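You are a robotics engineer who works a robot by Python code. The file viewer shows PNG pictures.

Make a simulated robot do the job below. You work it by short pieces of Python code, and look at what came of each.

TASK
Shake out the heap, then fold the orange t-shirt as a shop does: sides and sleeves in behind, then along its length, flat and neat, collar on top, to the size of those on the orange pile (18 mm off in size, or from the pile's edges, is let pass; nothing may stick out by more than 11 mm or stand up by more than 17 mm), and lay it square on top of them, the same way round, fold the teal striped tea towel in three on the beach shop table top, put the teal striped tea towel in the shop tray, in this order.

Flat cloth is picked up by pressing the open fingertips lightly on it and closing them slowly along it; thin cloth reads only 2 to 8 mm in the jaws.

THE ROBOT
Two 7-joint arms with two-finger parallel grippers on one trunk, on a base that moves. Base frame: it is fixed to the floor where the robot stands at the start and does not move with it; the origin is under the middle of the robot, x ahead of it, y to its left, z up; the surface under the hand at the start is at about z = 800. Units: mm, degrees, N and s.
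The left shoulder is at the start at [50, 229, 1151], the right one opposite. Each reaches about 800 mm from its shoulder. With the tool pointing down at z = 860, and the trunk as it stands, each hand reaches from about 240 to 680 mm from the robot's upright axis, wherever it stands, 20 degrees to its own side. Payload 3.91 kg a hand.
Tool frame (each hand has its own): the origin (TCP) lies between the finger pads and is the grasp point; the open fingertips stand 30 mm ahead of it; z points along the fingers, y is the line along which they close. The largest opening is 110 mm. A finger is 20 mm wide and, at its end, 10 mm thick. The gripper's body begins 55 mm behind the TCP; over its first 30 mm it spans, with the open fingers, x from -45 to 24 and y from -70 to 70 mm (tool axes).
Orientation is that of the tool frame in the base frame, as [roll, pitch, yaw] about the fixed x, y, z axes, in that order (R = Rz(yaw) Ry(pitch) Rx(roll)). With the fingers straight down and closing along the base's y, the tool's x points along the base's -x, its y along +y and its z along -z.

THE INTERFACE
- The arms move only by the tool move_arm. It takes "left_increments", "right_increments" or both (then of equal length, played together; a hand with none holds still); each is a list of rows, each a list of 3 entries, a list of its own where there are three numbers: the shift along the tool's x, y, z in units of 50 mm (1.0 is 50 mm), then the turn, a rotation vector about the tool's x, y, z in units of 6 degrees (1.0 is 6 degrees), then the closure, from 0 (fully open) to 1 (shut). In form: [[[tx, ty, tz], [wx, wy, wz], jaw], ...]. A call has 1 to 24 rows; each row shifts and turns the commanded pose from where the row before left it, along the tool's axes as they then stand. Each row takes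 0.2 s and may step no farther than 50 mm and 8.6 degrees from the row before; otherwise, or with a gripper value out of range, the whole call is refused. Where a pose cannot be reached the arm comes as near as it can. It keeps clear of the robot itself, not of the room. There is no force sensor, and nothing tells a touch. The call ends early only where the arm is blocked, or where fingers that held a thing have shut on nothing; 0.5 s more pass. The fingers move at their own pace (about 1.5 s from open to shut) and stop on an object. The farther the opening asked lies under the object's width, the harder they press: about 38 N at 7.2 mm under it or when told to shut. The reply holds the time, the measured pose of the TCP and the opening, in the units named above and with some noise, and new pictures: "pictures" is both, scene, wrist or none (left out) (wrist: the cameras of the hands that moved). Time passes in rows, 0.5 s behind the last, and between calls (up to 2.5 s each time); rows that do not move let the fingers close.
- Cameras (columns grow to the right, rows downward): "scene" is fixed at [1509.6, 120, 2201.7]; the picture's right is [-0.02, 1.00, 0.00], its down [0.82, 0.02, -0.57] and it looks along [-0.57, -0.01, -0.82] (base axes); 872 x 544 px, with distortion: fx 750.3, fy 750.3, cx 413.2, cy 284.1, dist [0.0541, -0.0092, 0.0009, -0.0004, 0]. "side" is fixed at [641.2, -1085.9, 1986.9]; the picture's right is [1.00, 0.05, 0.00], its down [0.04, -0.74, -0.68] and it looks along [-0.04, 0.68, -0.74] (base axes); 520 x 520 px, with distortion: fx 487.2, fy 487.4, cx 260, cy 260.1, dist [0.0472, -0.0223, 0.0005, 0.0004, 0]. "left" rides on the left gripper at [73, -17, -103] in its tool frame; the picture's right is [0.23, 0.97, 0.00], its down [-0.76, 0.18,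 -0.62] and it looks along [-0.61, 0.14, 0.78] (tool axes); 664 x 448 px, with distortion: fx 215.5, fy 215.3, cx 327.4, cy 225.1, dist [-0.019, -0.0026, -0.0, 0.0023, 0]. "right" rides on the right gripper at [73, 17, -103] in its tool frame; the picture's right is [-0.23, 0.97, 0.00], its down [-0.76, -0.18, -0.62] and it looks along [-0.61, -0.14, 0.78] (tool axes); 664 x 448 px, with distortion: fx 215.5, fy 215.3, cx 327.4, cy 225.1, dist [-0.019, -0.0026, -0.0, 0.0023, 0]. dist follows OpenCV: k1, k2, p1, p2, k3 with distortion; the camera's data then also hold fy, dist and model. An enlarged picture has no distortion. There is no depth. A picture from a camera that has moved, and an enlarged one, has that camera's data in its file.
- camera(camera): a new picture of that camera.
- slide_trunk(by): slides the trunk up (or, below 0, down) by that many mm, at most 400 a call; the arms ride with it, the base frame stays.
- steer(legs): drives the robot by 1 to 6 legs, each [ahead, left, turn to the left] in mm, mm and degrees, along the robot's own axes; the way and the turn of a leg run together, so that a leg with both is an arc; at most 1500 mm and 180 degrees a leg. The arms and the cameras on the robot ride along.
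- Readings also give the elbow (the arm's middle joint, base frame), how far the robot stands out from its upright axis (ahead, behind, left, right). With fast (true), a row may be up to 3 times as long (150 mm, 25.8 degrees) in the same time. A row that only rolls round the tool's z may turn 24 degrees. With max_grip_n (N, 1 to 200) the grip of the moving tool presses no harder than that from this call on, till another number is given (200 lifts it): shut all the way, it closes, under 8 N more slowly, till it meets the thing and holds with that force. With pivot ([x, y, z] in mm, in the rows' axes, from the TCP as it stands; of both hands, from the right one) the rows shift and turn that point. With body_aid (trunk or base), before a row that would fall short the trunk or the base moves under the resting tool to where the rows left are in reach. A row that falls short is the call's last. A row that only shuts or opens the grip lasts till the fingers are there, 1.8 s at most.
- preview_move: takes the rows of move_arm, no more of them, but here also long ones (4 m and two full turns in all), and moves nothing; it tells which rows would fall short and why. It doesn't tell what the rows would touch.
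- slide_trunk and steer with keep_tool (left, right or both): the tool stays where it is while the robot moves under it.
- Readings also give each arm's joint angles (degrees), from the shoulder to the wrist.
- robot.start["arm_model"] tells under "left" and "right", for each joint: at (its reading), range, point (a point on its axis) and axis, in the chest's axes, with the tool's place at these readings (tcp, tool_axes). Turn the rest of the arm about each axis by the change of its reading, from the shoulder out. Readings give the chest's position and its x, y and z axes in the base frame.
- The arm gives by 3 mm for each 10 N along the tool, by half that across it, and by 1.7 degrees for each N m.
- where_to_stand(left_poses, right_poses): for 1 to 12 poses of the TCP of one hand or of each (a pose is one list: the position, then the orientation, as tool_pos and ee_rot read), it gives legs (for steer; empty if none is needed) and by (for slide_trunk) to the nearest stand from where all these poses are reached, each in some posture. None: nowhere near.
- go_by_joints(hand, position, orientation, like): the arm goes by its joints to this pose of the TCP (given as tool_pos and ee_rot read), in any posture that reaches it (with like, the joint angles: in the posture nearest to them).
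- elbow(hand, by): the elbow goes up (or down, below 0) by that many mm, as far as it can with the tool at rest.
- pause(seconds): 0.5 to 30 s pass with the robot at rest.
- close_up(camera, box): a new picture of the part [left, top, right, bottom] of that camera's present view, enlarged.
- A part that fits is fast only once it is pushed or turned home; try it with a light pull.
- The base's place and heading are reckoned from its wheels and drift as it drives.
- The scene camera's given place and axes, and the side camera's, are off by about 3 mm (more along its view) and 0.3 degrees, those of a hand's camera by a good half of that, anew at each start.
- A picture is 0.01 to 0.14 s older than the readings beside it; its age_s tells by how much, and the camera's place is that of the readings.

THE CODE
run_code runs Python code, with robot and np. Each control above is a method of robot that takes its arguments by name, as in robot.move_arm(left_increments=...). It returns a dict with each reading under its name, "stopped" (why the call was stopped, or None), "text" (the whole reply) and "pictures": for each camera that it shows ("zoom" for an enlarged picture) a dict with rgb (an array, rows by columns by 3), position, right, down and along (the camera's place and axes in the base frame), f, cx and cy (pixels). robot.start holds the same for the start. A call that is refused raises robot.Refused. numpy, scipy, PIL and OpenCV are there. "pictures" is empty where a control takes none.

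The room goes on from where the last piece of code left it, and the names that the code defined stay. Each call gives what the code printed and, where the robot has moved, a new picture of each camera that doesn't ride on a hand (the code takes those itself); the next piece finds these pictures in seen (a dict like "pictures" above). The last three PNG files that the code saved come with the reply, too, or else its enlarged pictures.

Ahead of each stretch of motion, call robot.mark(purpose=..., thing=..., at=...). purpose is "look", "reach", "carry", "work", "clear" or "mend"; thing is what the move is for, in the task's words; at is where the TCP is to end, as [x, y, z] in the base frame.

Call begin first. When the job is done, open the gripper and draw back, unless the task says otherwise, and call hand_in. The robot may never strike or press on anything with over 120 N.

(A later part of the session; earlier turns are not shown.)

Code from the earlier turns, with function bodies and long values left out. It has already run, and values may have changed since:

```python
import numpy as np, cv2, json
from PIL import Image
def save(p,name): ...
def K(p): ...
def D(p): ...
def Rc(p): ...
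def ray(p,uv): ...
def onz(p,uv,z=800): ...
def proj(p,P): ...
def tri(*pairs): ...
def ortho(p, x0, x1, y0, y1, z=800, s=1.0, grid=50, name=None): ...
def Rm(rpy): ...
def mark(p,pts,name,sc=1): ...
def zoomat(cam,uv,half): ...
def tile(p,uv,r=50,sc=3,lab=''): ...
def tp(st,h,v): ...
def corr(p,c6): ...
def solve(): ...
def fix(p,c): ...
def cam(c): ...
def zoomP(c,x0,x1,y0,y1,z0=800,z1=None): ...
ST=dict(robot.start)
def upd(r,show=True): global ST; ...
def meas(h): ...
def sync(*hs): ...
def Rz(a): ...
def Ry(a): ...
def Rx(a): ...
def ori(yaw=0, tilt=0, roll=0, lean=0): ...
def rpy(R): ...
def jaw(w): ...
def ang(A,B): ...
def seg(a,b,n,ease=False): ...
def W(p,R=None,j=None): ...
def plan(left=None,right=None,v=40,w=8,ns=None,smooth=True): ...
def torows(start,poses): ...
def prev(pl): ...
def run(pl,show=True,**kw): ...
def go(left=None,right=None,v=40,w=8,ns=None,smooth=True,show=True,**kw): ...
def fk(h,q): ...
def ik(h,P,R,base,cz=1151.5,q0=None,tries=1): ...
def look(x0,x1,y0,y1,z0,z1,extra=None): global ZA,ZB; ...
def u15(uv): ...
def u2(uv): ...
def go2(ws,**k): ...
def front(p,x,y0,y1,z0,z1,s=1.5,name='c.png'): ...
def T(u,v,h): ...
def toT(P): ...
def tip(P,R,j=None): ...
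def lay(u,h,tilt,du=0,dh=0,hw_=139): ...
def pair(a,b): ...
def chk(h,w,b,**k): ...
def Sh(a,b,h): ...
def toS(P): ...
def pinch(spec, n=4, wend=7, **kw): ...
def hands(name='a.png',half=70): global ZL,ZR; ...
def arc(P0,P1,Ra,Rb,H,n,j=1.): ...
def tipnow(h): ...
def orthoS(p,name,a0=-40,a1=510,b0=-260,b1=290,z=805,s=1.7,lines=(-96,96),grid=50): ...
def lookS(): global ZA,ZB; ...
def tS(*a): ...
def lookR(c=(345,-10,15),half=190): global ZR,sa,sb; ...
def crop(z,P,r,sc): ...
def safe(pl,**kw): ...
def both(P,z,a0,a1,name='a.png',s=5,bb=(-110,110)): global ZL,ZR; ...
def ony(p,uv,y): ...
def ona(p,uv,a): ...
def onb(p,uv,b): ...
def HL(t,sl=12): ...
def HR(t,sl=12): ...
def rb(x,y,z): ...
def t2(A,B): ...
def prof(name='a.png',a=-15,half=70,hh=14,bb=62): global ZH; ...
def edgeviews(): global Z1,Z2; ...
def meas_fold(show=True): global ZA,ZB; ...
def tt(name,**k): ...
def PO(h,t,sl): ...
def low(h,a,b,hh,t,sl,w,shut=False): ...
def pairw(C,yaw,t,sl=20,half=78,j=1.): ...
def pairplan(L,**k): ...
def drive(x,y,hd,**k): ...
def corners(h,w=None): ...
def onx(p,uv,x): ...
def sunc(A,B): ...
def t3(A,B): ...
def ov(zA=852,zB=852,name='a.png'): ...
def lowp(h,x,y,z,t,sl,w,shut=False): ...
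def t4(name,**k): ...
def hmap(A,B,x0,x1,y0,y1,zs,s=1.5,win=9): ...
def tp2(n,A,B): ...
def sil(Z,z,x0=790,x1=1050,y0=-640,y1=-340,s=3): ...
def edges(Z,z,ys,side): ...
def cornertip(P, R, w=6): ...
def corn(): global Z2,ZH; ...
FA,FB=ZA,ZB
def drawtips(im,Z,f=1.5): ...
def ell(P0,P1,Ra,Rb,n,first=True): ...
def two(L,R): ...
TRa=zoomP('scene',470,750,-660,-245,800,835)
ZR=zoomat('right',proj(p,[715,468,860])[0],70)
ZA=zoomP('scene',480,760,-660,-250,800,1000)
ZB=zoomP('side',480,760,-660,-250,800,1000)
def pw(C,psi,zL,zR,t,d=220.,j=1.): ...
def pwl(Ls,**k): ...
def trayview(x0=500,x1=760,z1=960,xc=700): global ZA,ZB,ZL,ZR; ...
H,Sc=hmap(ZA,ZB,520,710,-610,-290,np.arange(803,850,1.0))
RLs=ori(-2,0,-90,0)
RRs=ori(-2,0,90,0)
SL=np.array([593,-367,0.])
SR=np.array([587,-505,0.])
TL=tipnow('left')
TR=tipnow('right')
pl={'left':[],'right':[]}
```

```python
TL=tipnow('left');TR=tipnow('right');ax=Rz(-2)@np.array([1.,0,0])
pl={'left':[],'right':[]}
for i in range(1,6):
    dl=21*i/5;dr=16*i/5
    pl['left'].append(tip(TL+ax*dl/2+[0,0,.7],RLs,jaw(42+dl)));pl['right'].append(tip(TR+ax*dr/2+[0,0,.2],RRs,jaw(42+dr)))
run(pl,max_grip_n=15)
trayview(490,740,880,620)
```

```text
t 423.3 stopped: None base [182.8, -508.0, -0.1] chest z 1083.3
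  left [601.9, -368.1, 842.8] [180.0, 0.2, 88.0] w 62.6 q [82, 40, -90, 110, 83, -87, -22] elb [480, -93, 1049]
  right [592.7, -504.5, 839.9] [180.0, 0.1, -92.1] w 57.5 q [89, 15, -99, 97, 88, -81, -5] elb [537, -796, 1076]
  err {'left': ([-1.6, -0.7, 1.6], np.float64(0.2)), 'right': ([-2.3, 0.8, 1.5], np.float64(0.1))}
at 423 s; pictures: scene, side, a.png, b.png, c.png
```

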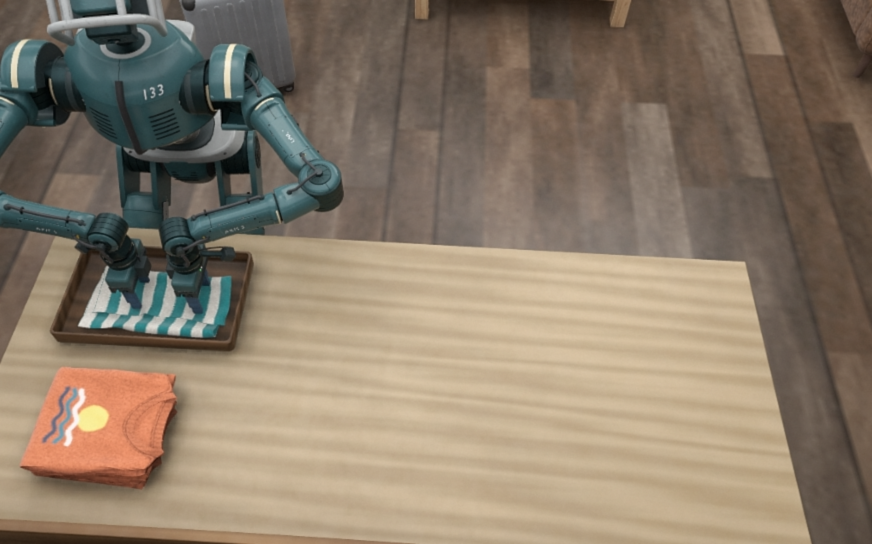

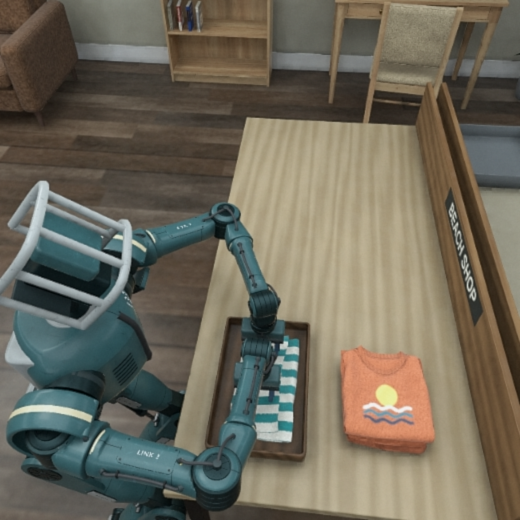

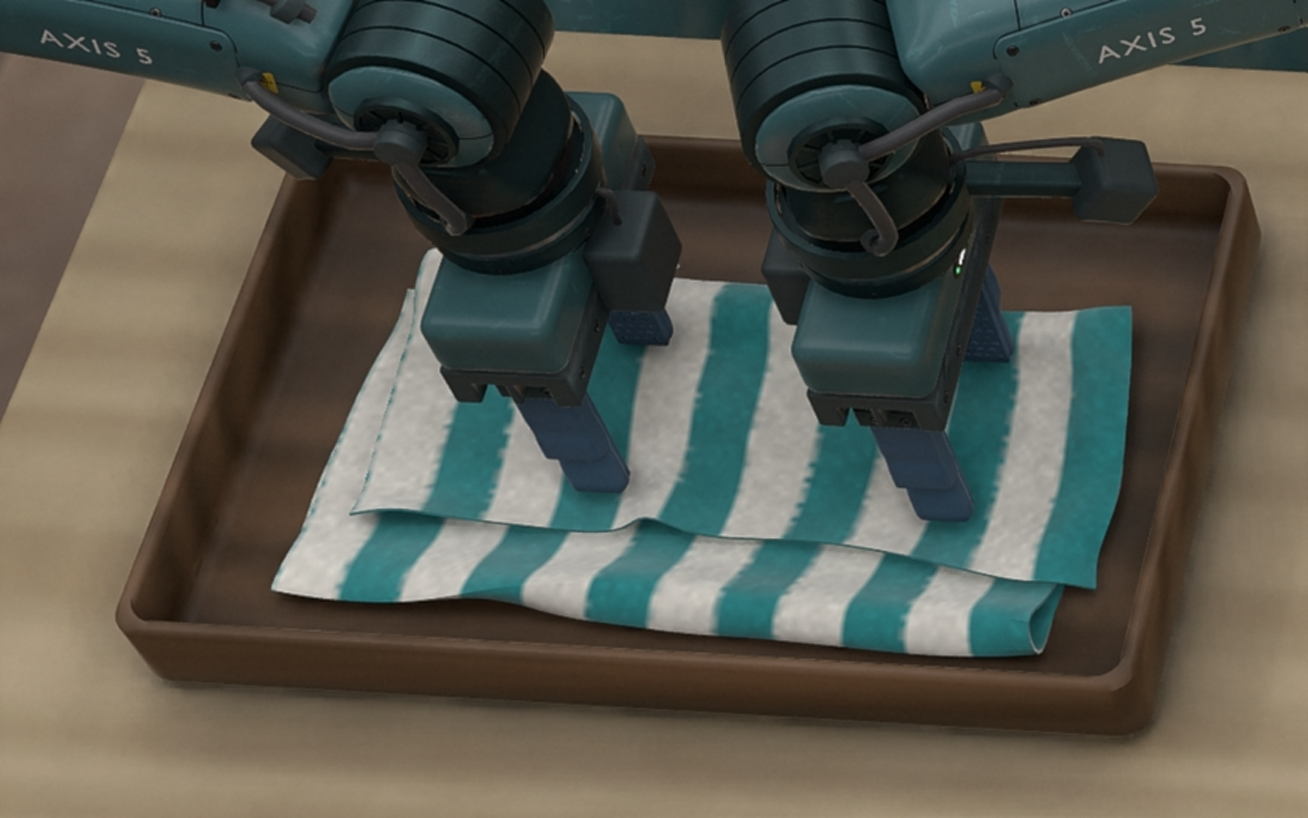

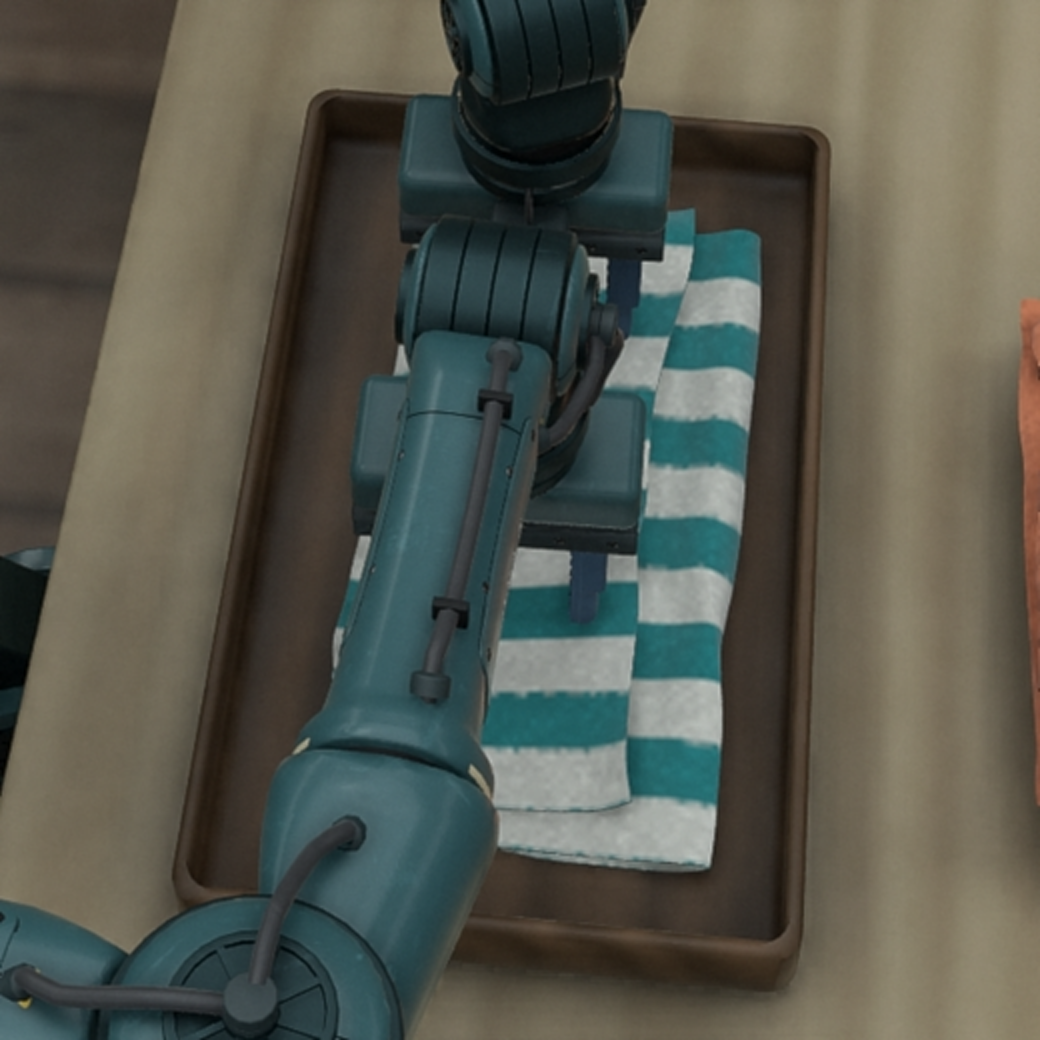

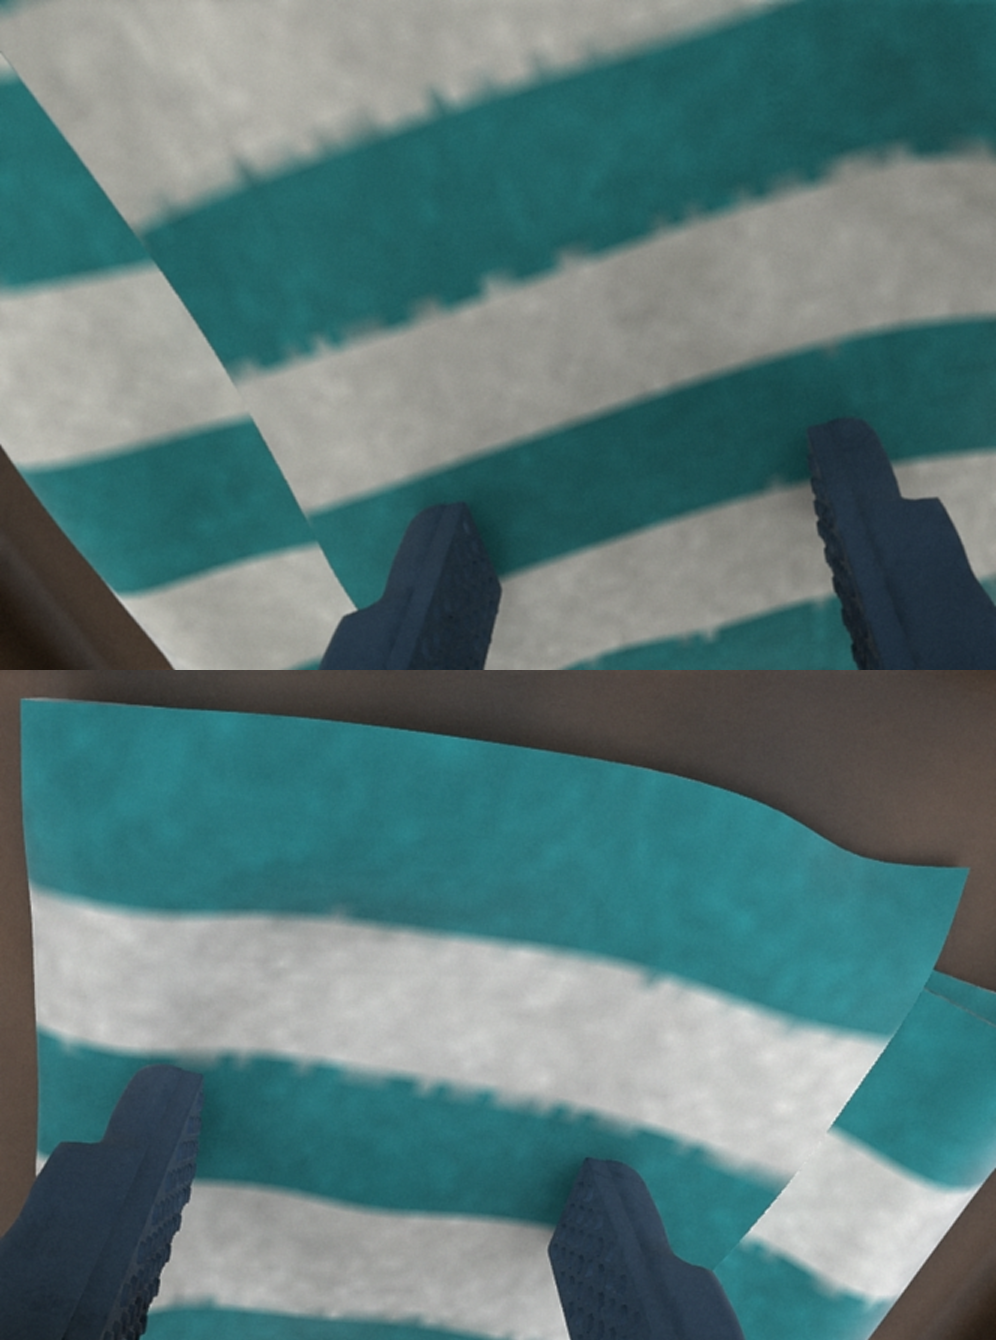

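```python
robot.mark(purpose='clear',thing='teal striped tea towel',at=[560,-620,965])
TL=tipnow('left');TR=tipnow('right')
pl={'left':[],'right':[]}
for dx,dy,dz,w in[(0,0,5,0),(0,0,16,0),(-1,4,36,6),(-5,18,62,16),(-13,42,88,28),(-24,74,108,40),(-34,104,120,52)]:
    pl['left'].append(tip(TL+[dx,dy*.6,dz],RLs,jaw(min(110,63+w))));pl['right'].append(tip(TR+[dx,-dy,dz],RRs,jaw(min(110,58+w))))
safe(pl,max_grip_n=15)
trayview(490,740,850,620)
ortho(ZA,480,740,-660,-250,813,3.0,25,'c.png')
```

```text
7 rows: every row is in reach
t 425.3 stopped: None base [182.8, -508.0, -0.1] chest z 1082.7
  left [568.4, -304.8, 960.4] [179.8, 0.0, 88.0] w 110.2 q [93, 53, -80, 119, 97, -100, -25] elb [433, -41, 1096]
  right [559.7, -609.4, 957.6] [180.0, 0.1, -92.1] w 110.2 q [101, 36, -90, 116, 101, -92, -8] elb [490, -902, 1133]
  err {'left': ([-1.1, 0.2, -0.8], np.float64(0.2)), 'right': ([-1.3, -0.1, -0.8], np.float64(0.1))}
at 425 s; pictures: scene, side, a.png, b.png, c.png
```

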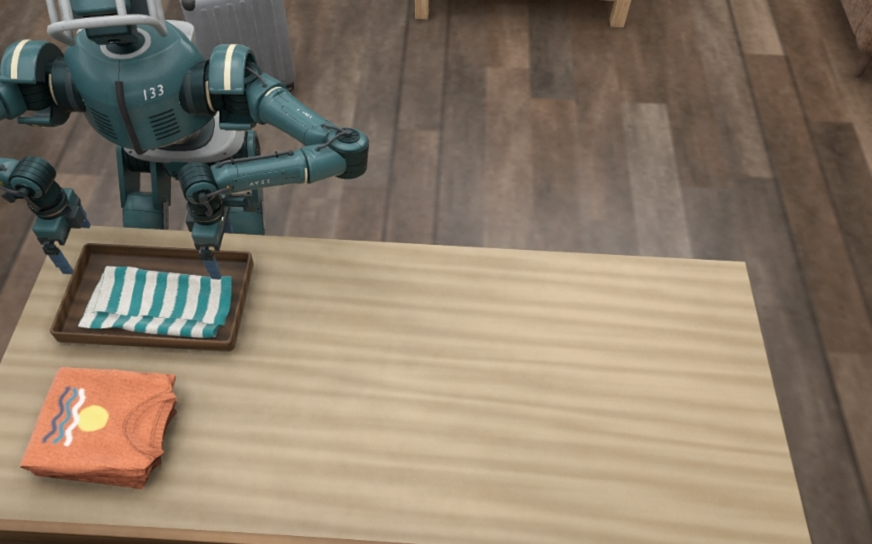

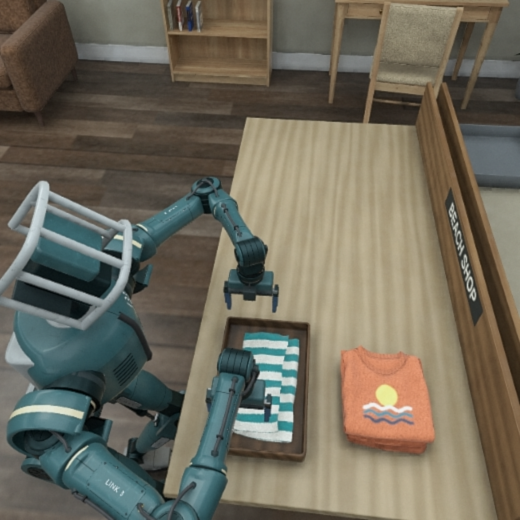

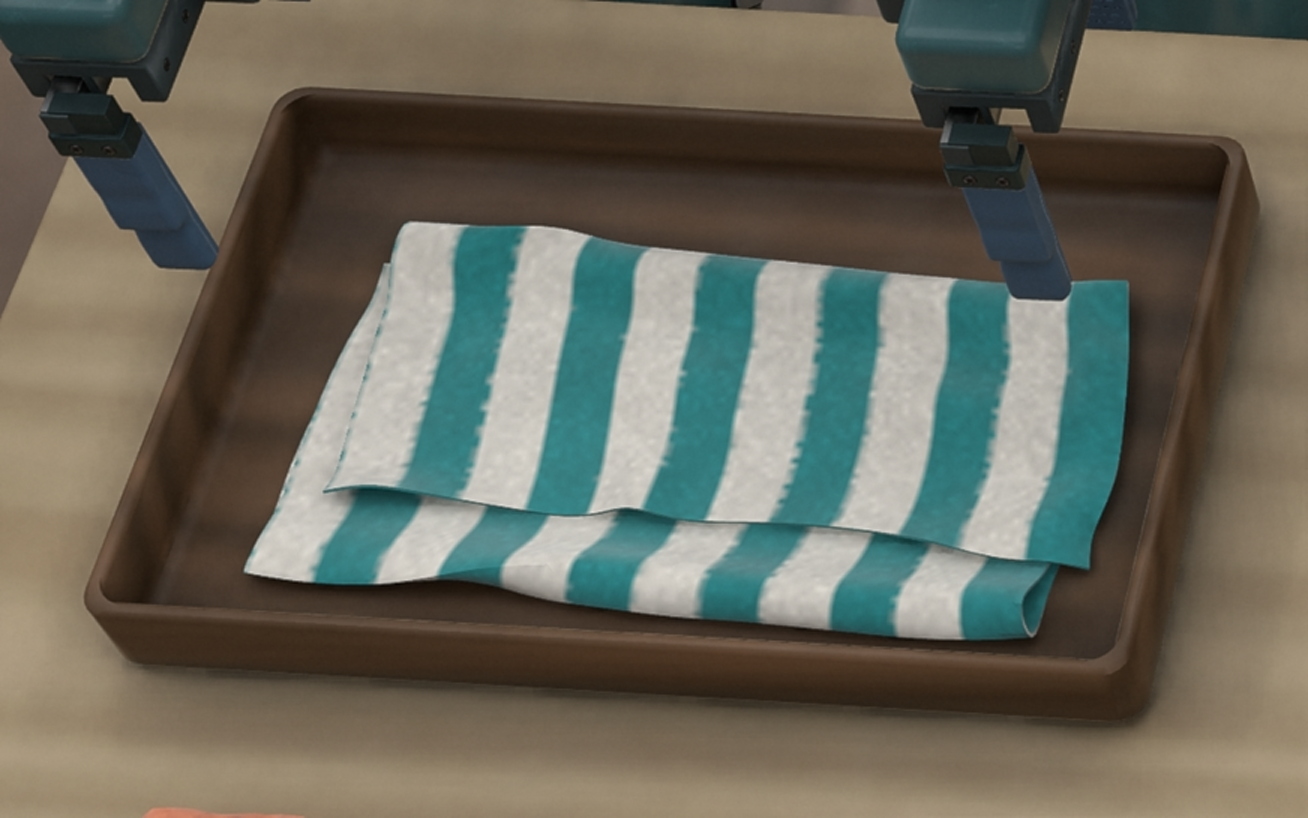

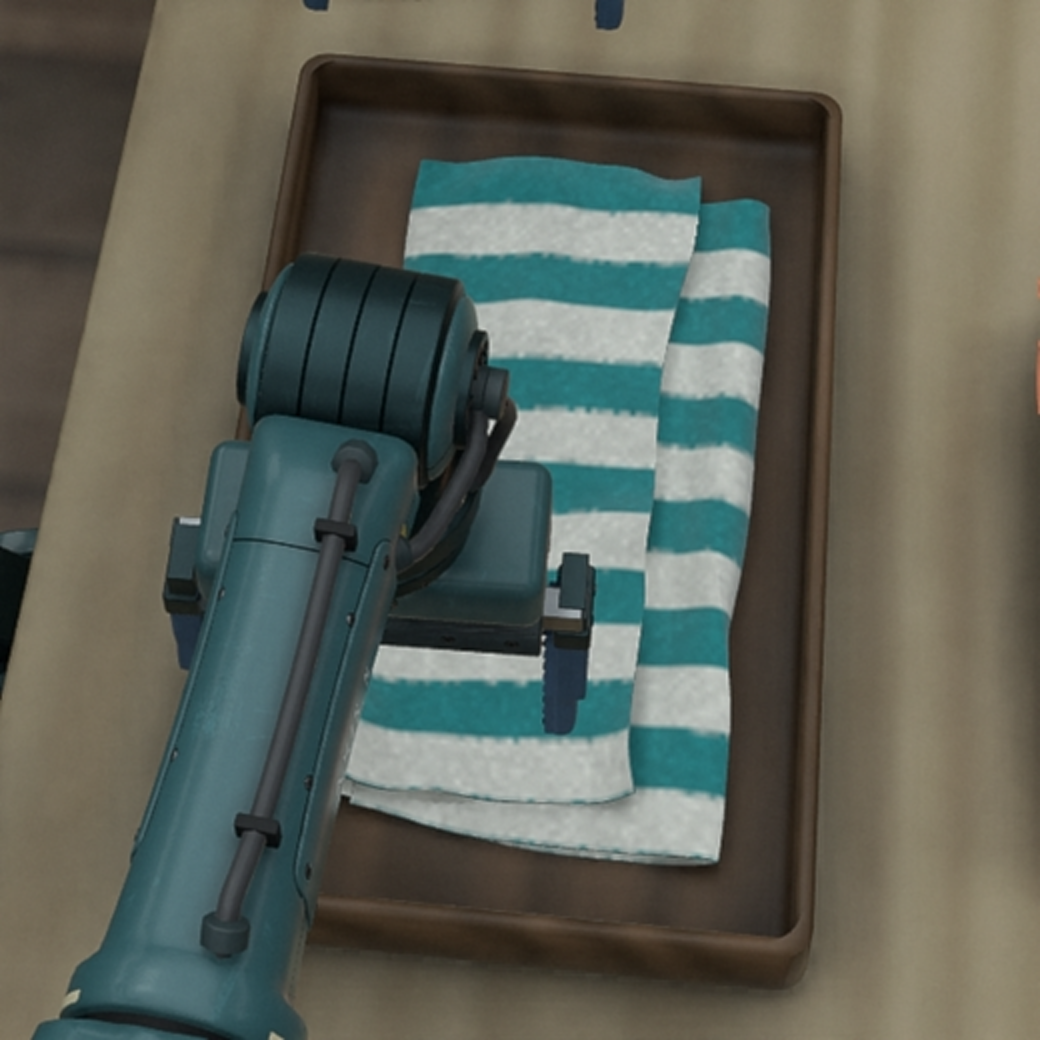

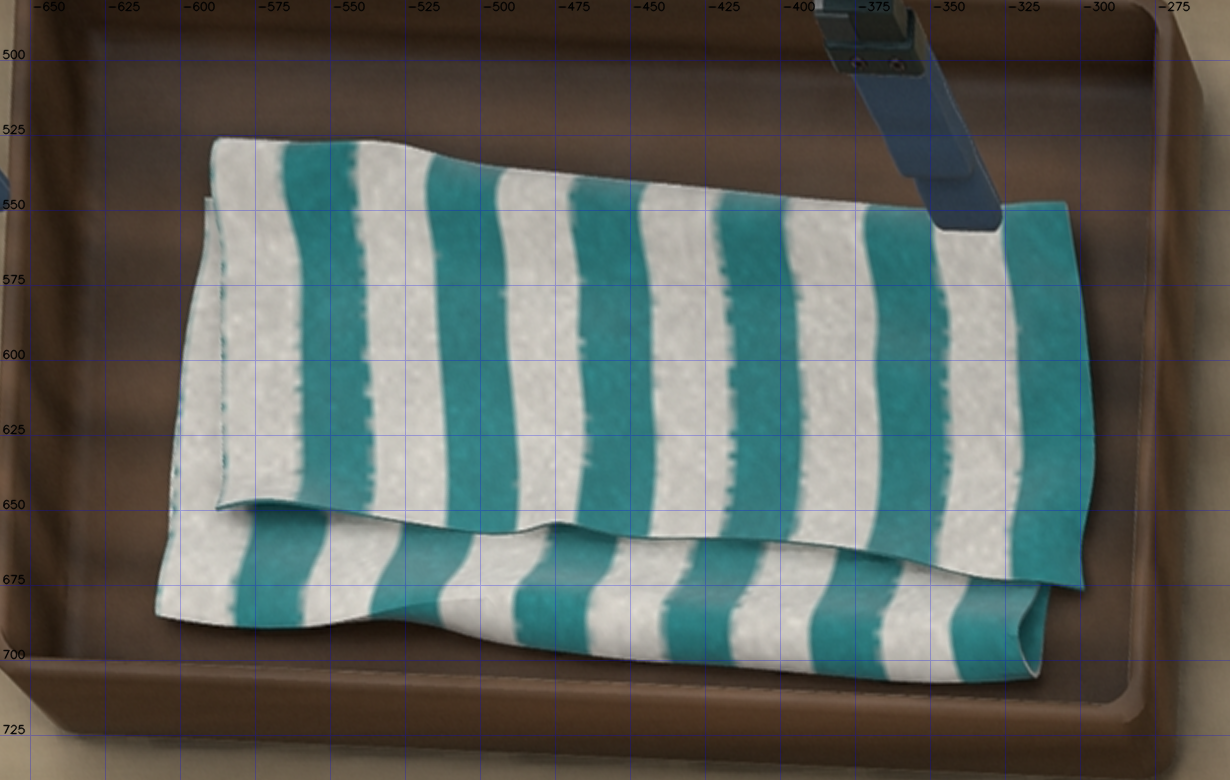

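```python
print('suitcase foot',onz(fix(seen['scene'],'scene'),[[222,106],[292,90]],0).round())
robot.mark(purpose='clear',thing='shop tray',at=[360,-609,958])
bx,by,bh=ST['robot x, y, heading'];drive(bx-200,by,bh)
look(470,1060,-670,-250,800,870)
ZS=zoomP('side',780,1060,-670,-340,800,870);ZS2=zoomP('scene',780,1060,-670,-340,800,870)
print('shirt sun now/before',sunc(ZS2,ZS),sunc(FA,FB))
T2a=zoomP('scene',470,750,-660,-245,800,835)
Image.fromarray(np.vstack([TRa['rgb'],T2a['rgb']])).save('c.png')
H,Sc=hmap(ZS2,ZS,805,1030,-610,-350,np.arange(835,890,1.0));v=H[15:-15,25:-45][Sc[15:-15,25:-45]>.55];print('shirt top z percentiles 5/50/95/99',np.percentile(v,[5,50,95,99]))
```

```text
suitcase foot [[-889. -728.    0.]
 [-997. -445.    0.]]
t 427.1 stopped: None base [-13.0, -507.8, -0.1] chest z 1083.0
  left [373.0, -303.9, 960.1] [179.9, -0.1, 88.1] w 110.2 q [93, 53, -80, 119, 97, -100, -25] elb [238, -41, 1096]
  right [364.8, -608.1, 957.6] [179.9, 0.0, -92.0] w 110.2 q [101, 36, -90, 116, 101, -92, -8] elb [296, -900, 1133]
shirt sun now/before (array([ 918.2, -496.5,  865.1]), [0.2, 0.2]) (array([ 918.1, -496.5,  865.1]), [0.2, 0.2])
shirt top z percentiles 5/50/95/99 [853. 865. 873. 874.]
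at 427 s; pictures: scene, side, a.png, b.png, c.png
```

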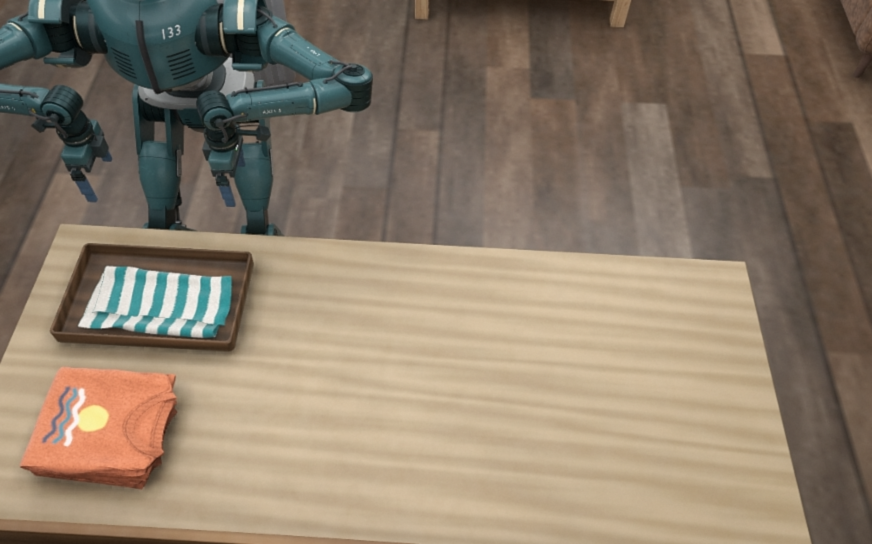

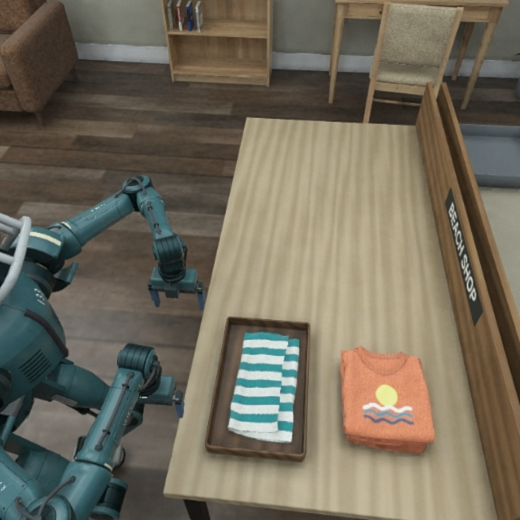

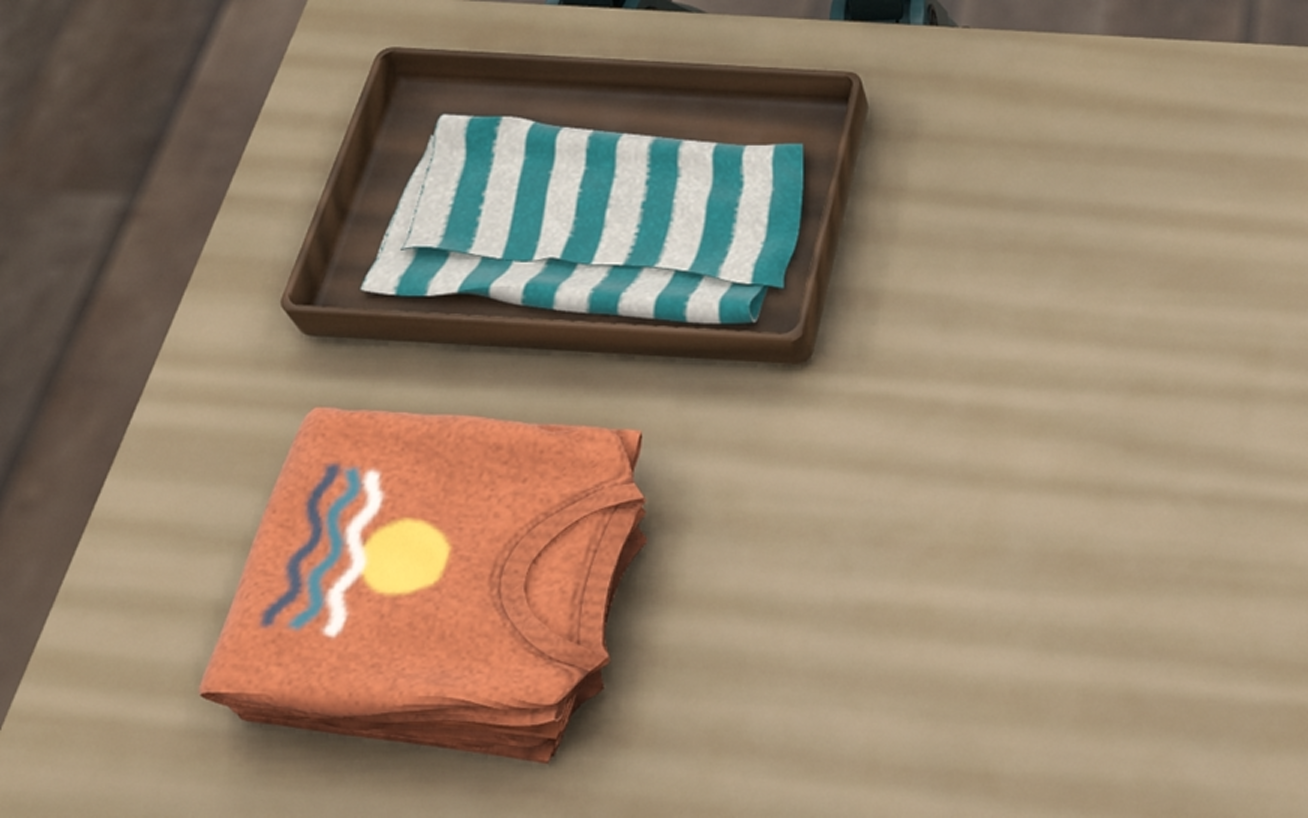

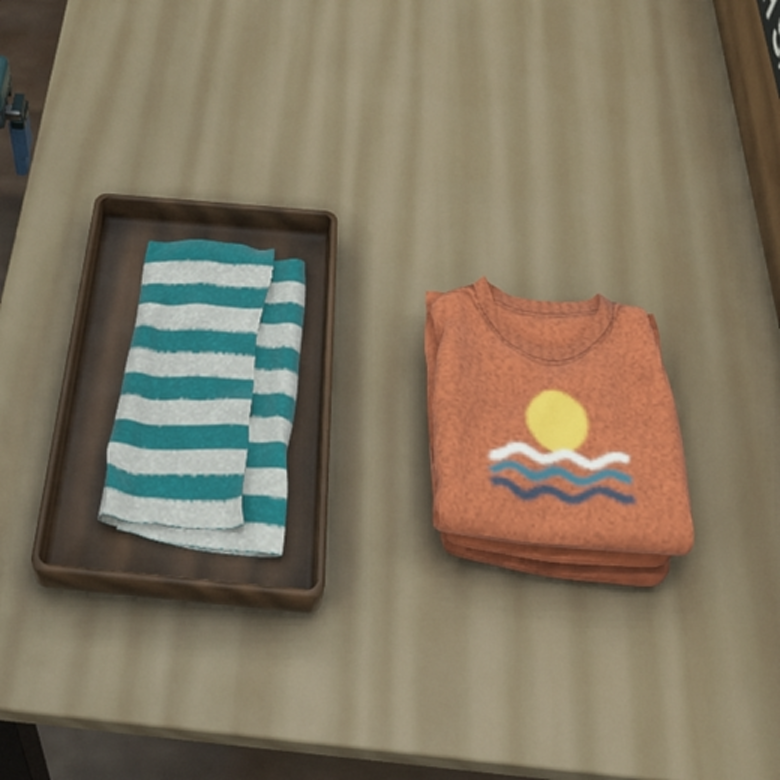

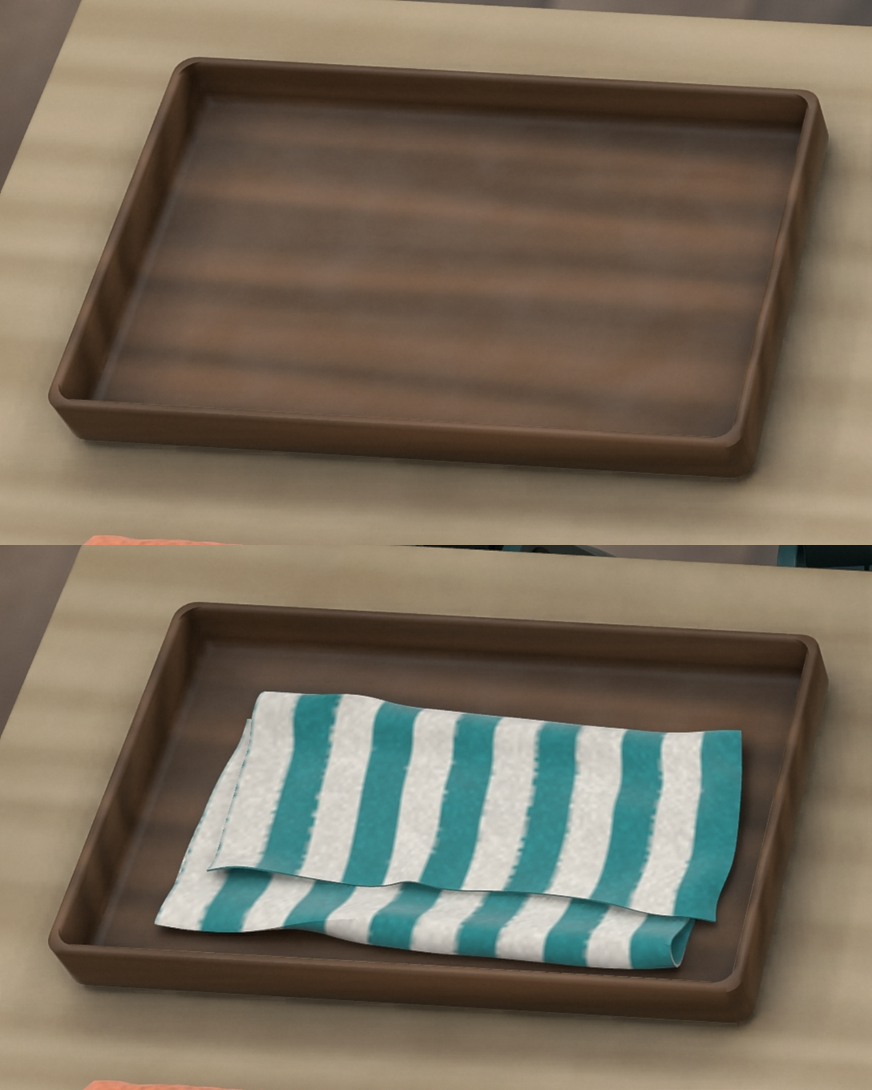

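Request:
hand_in()

```text
Handed in.
```

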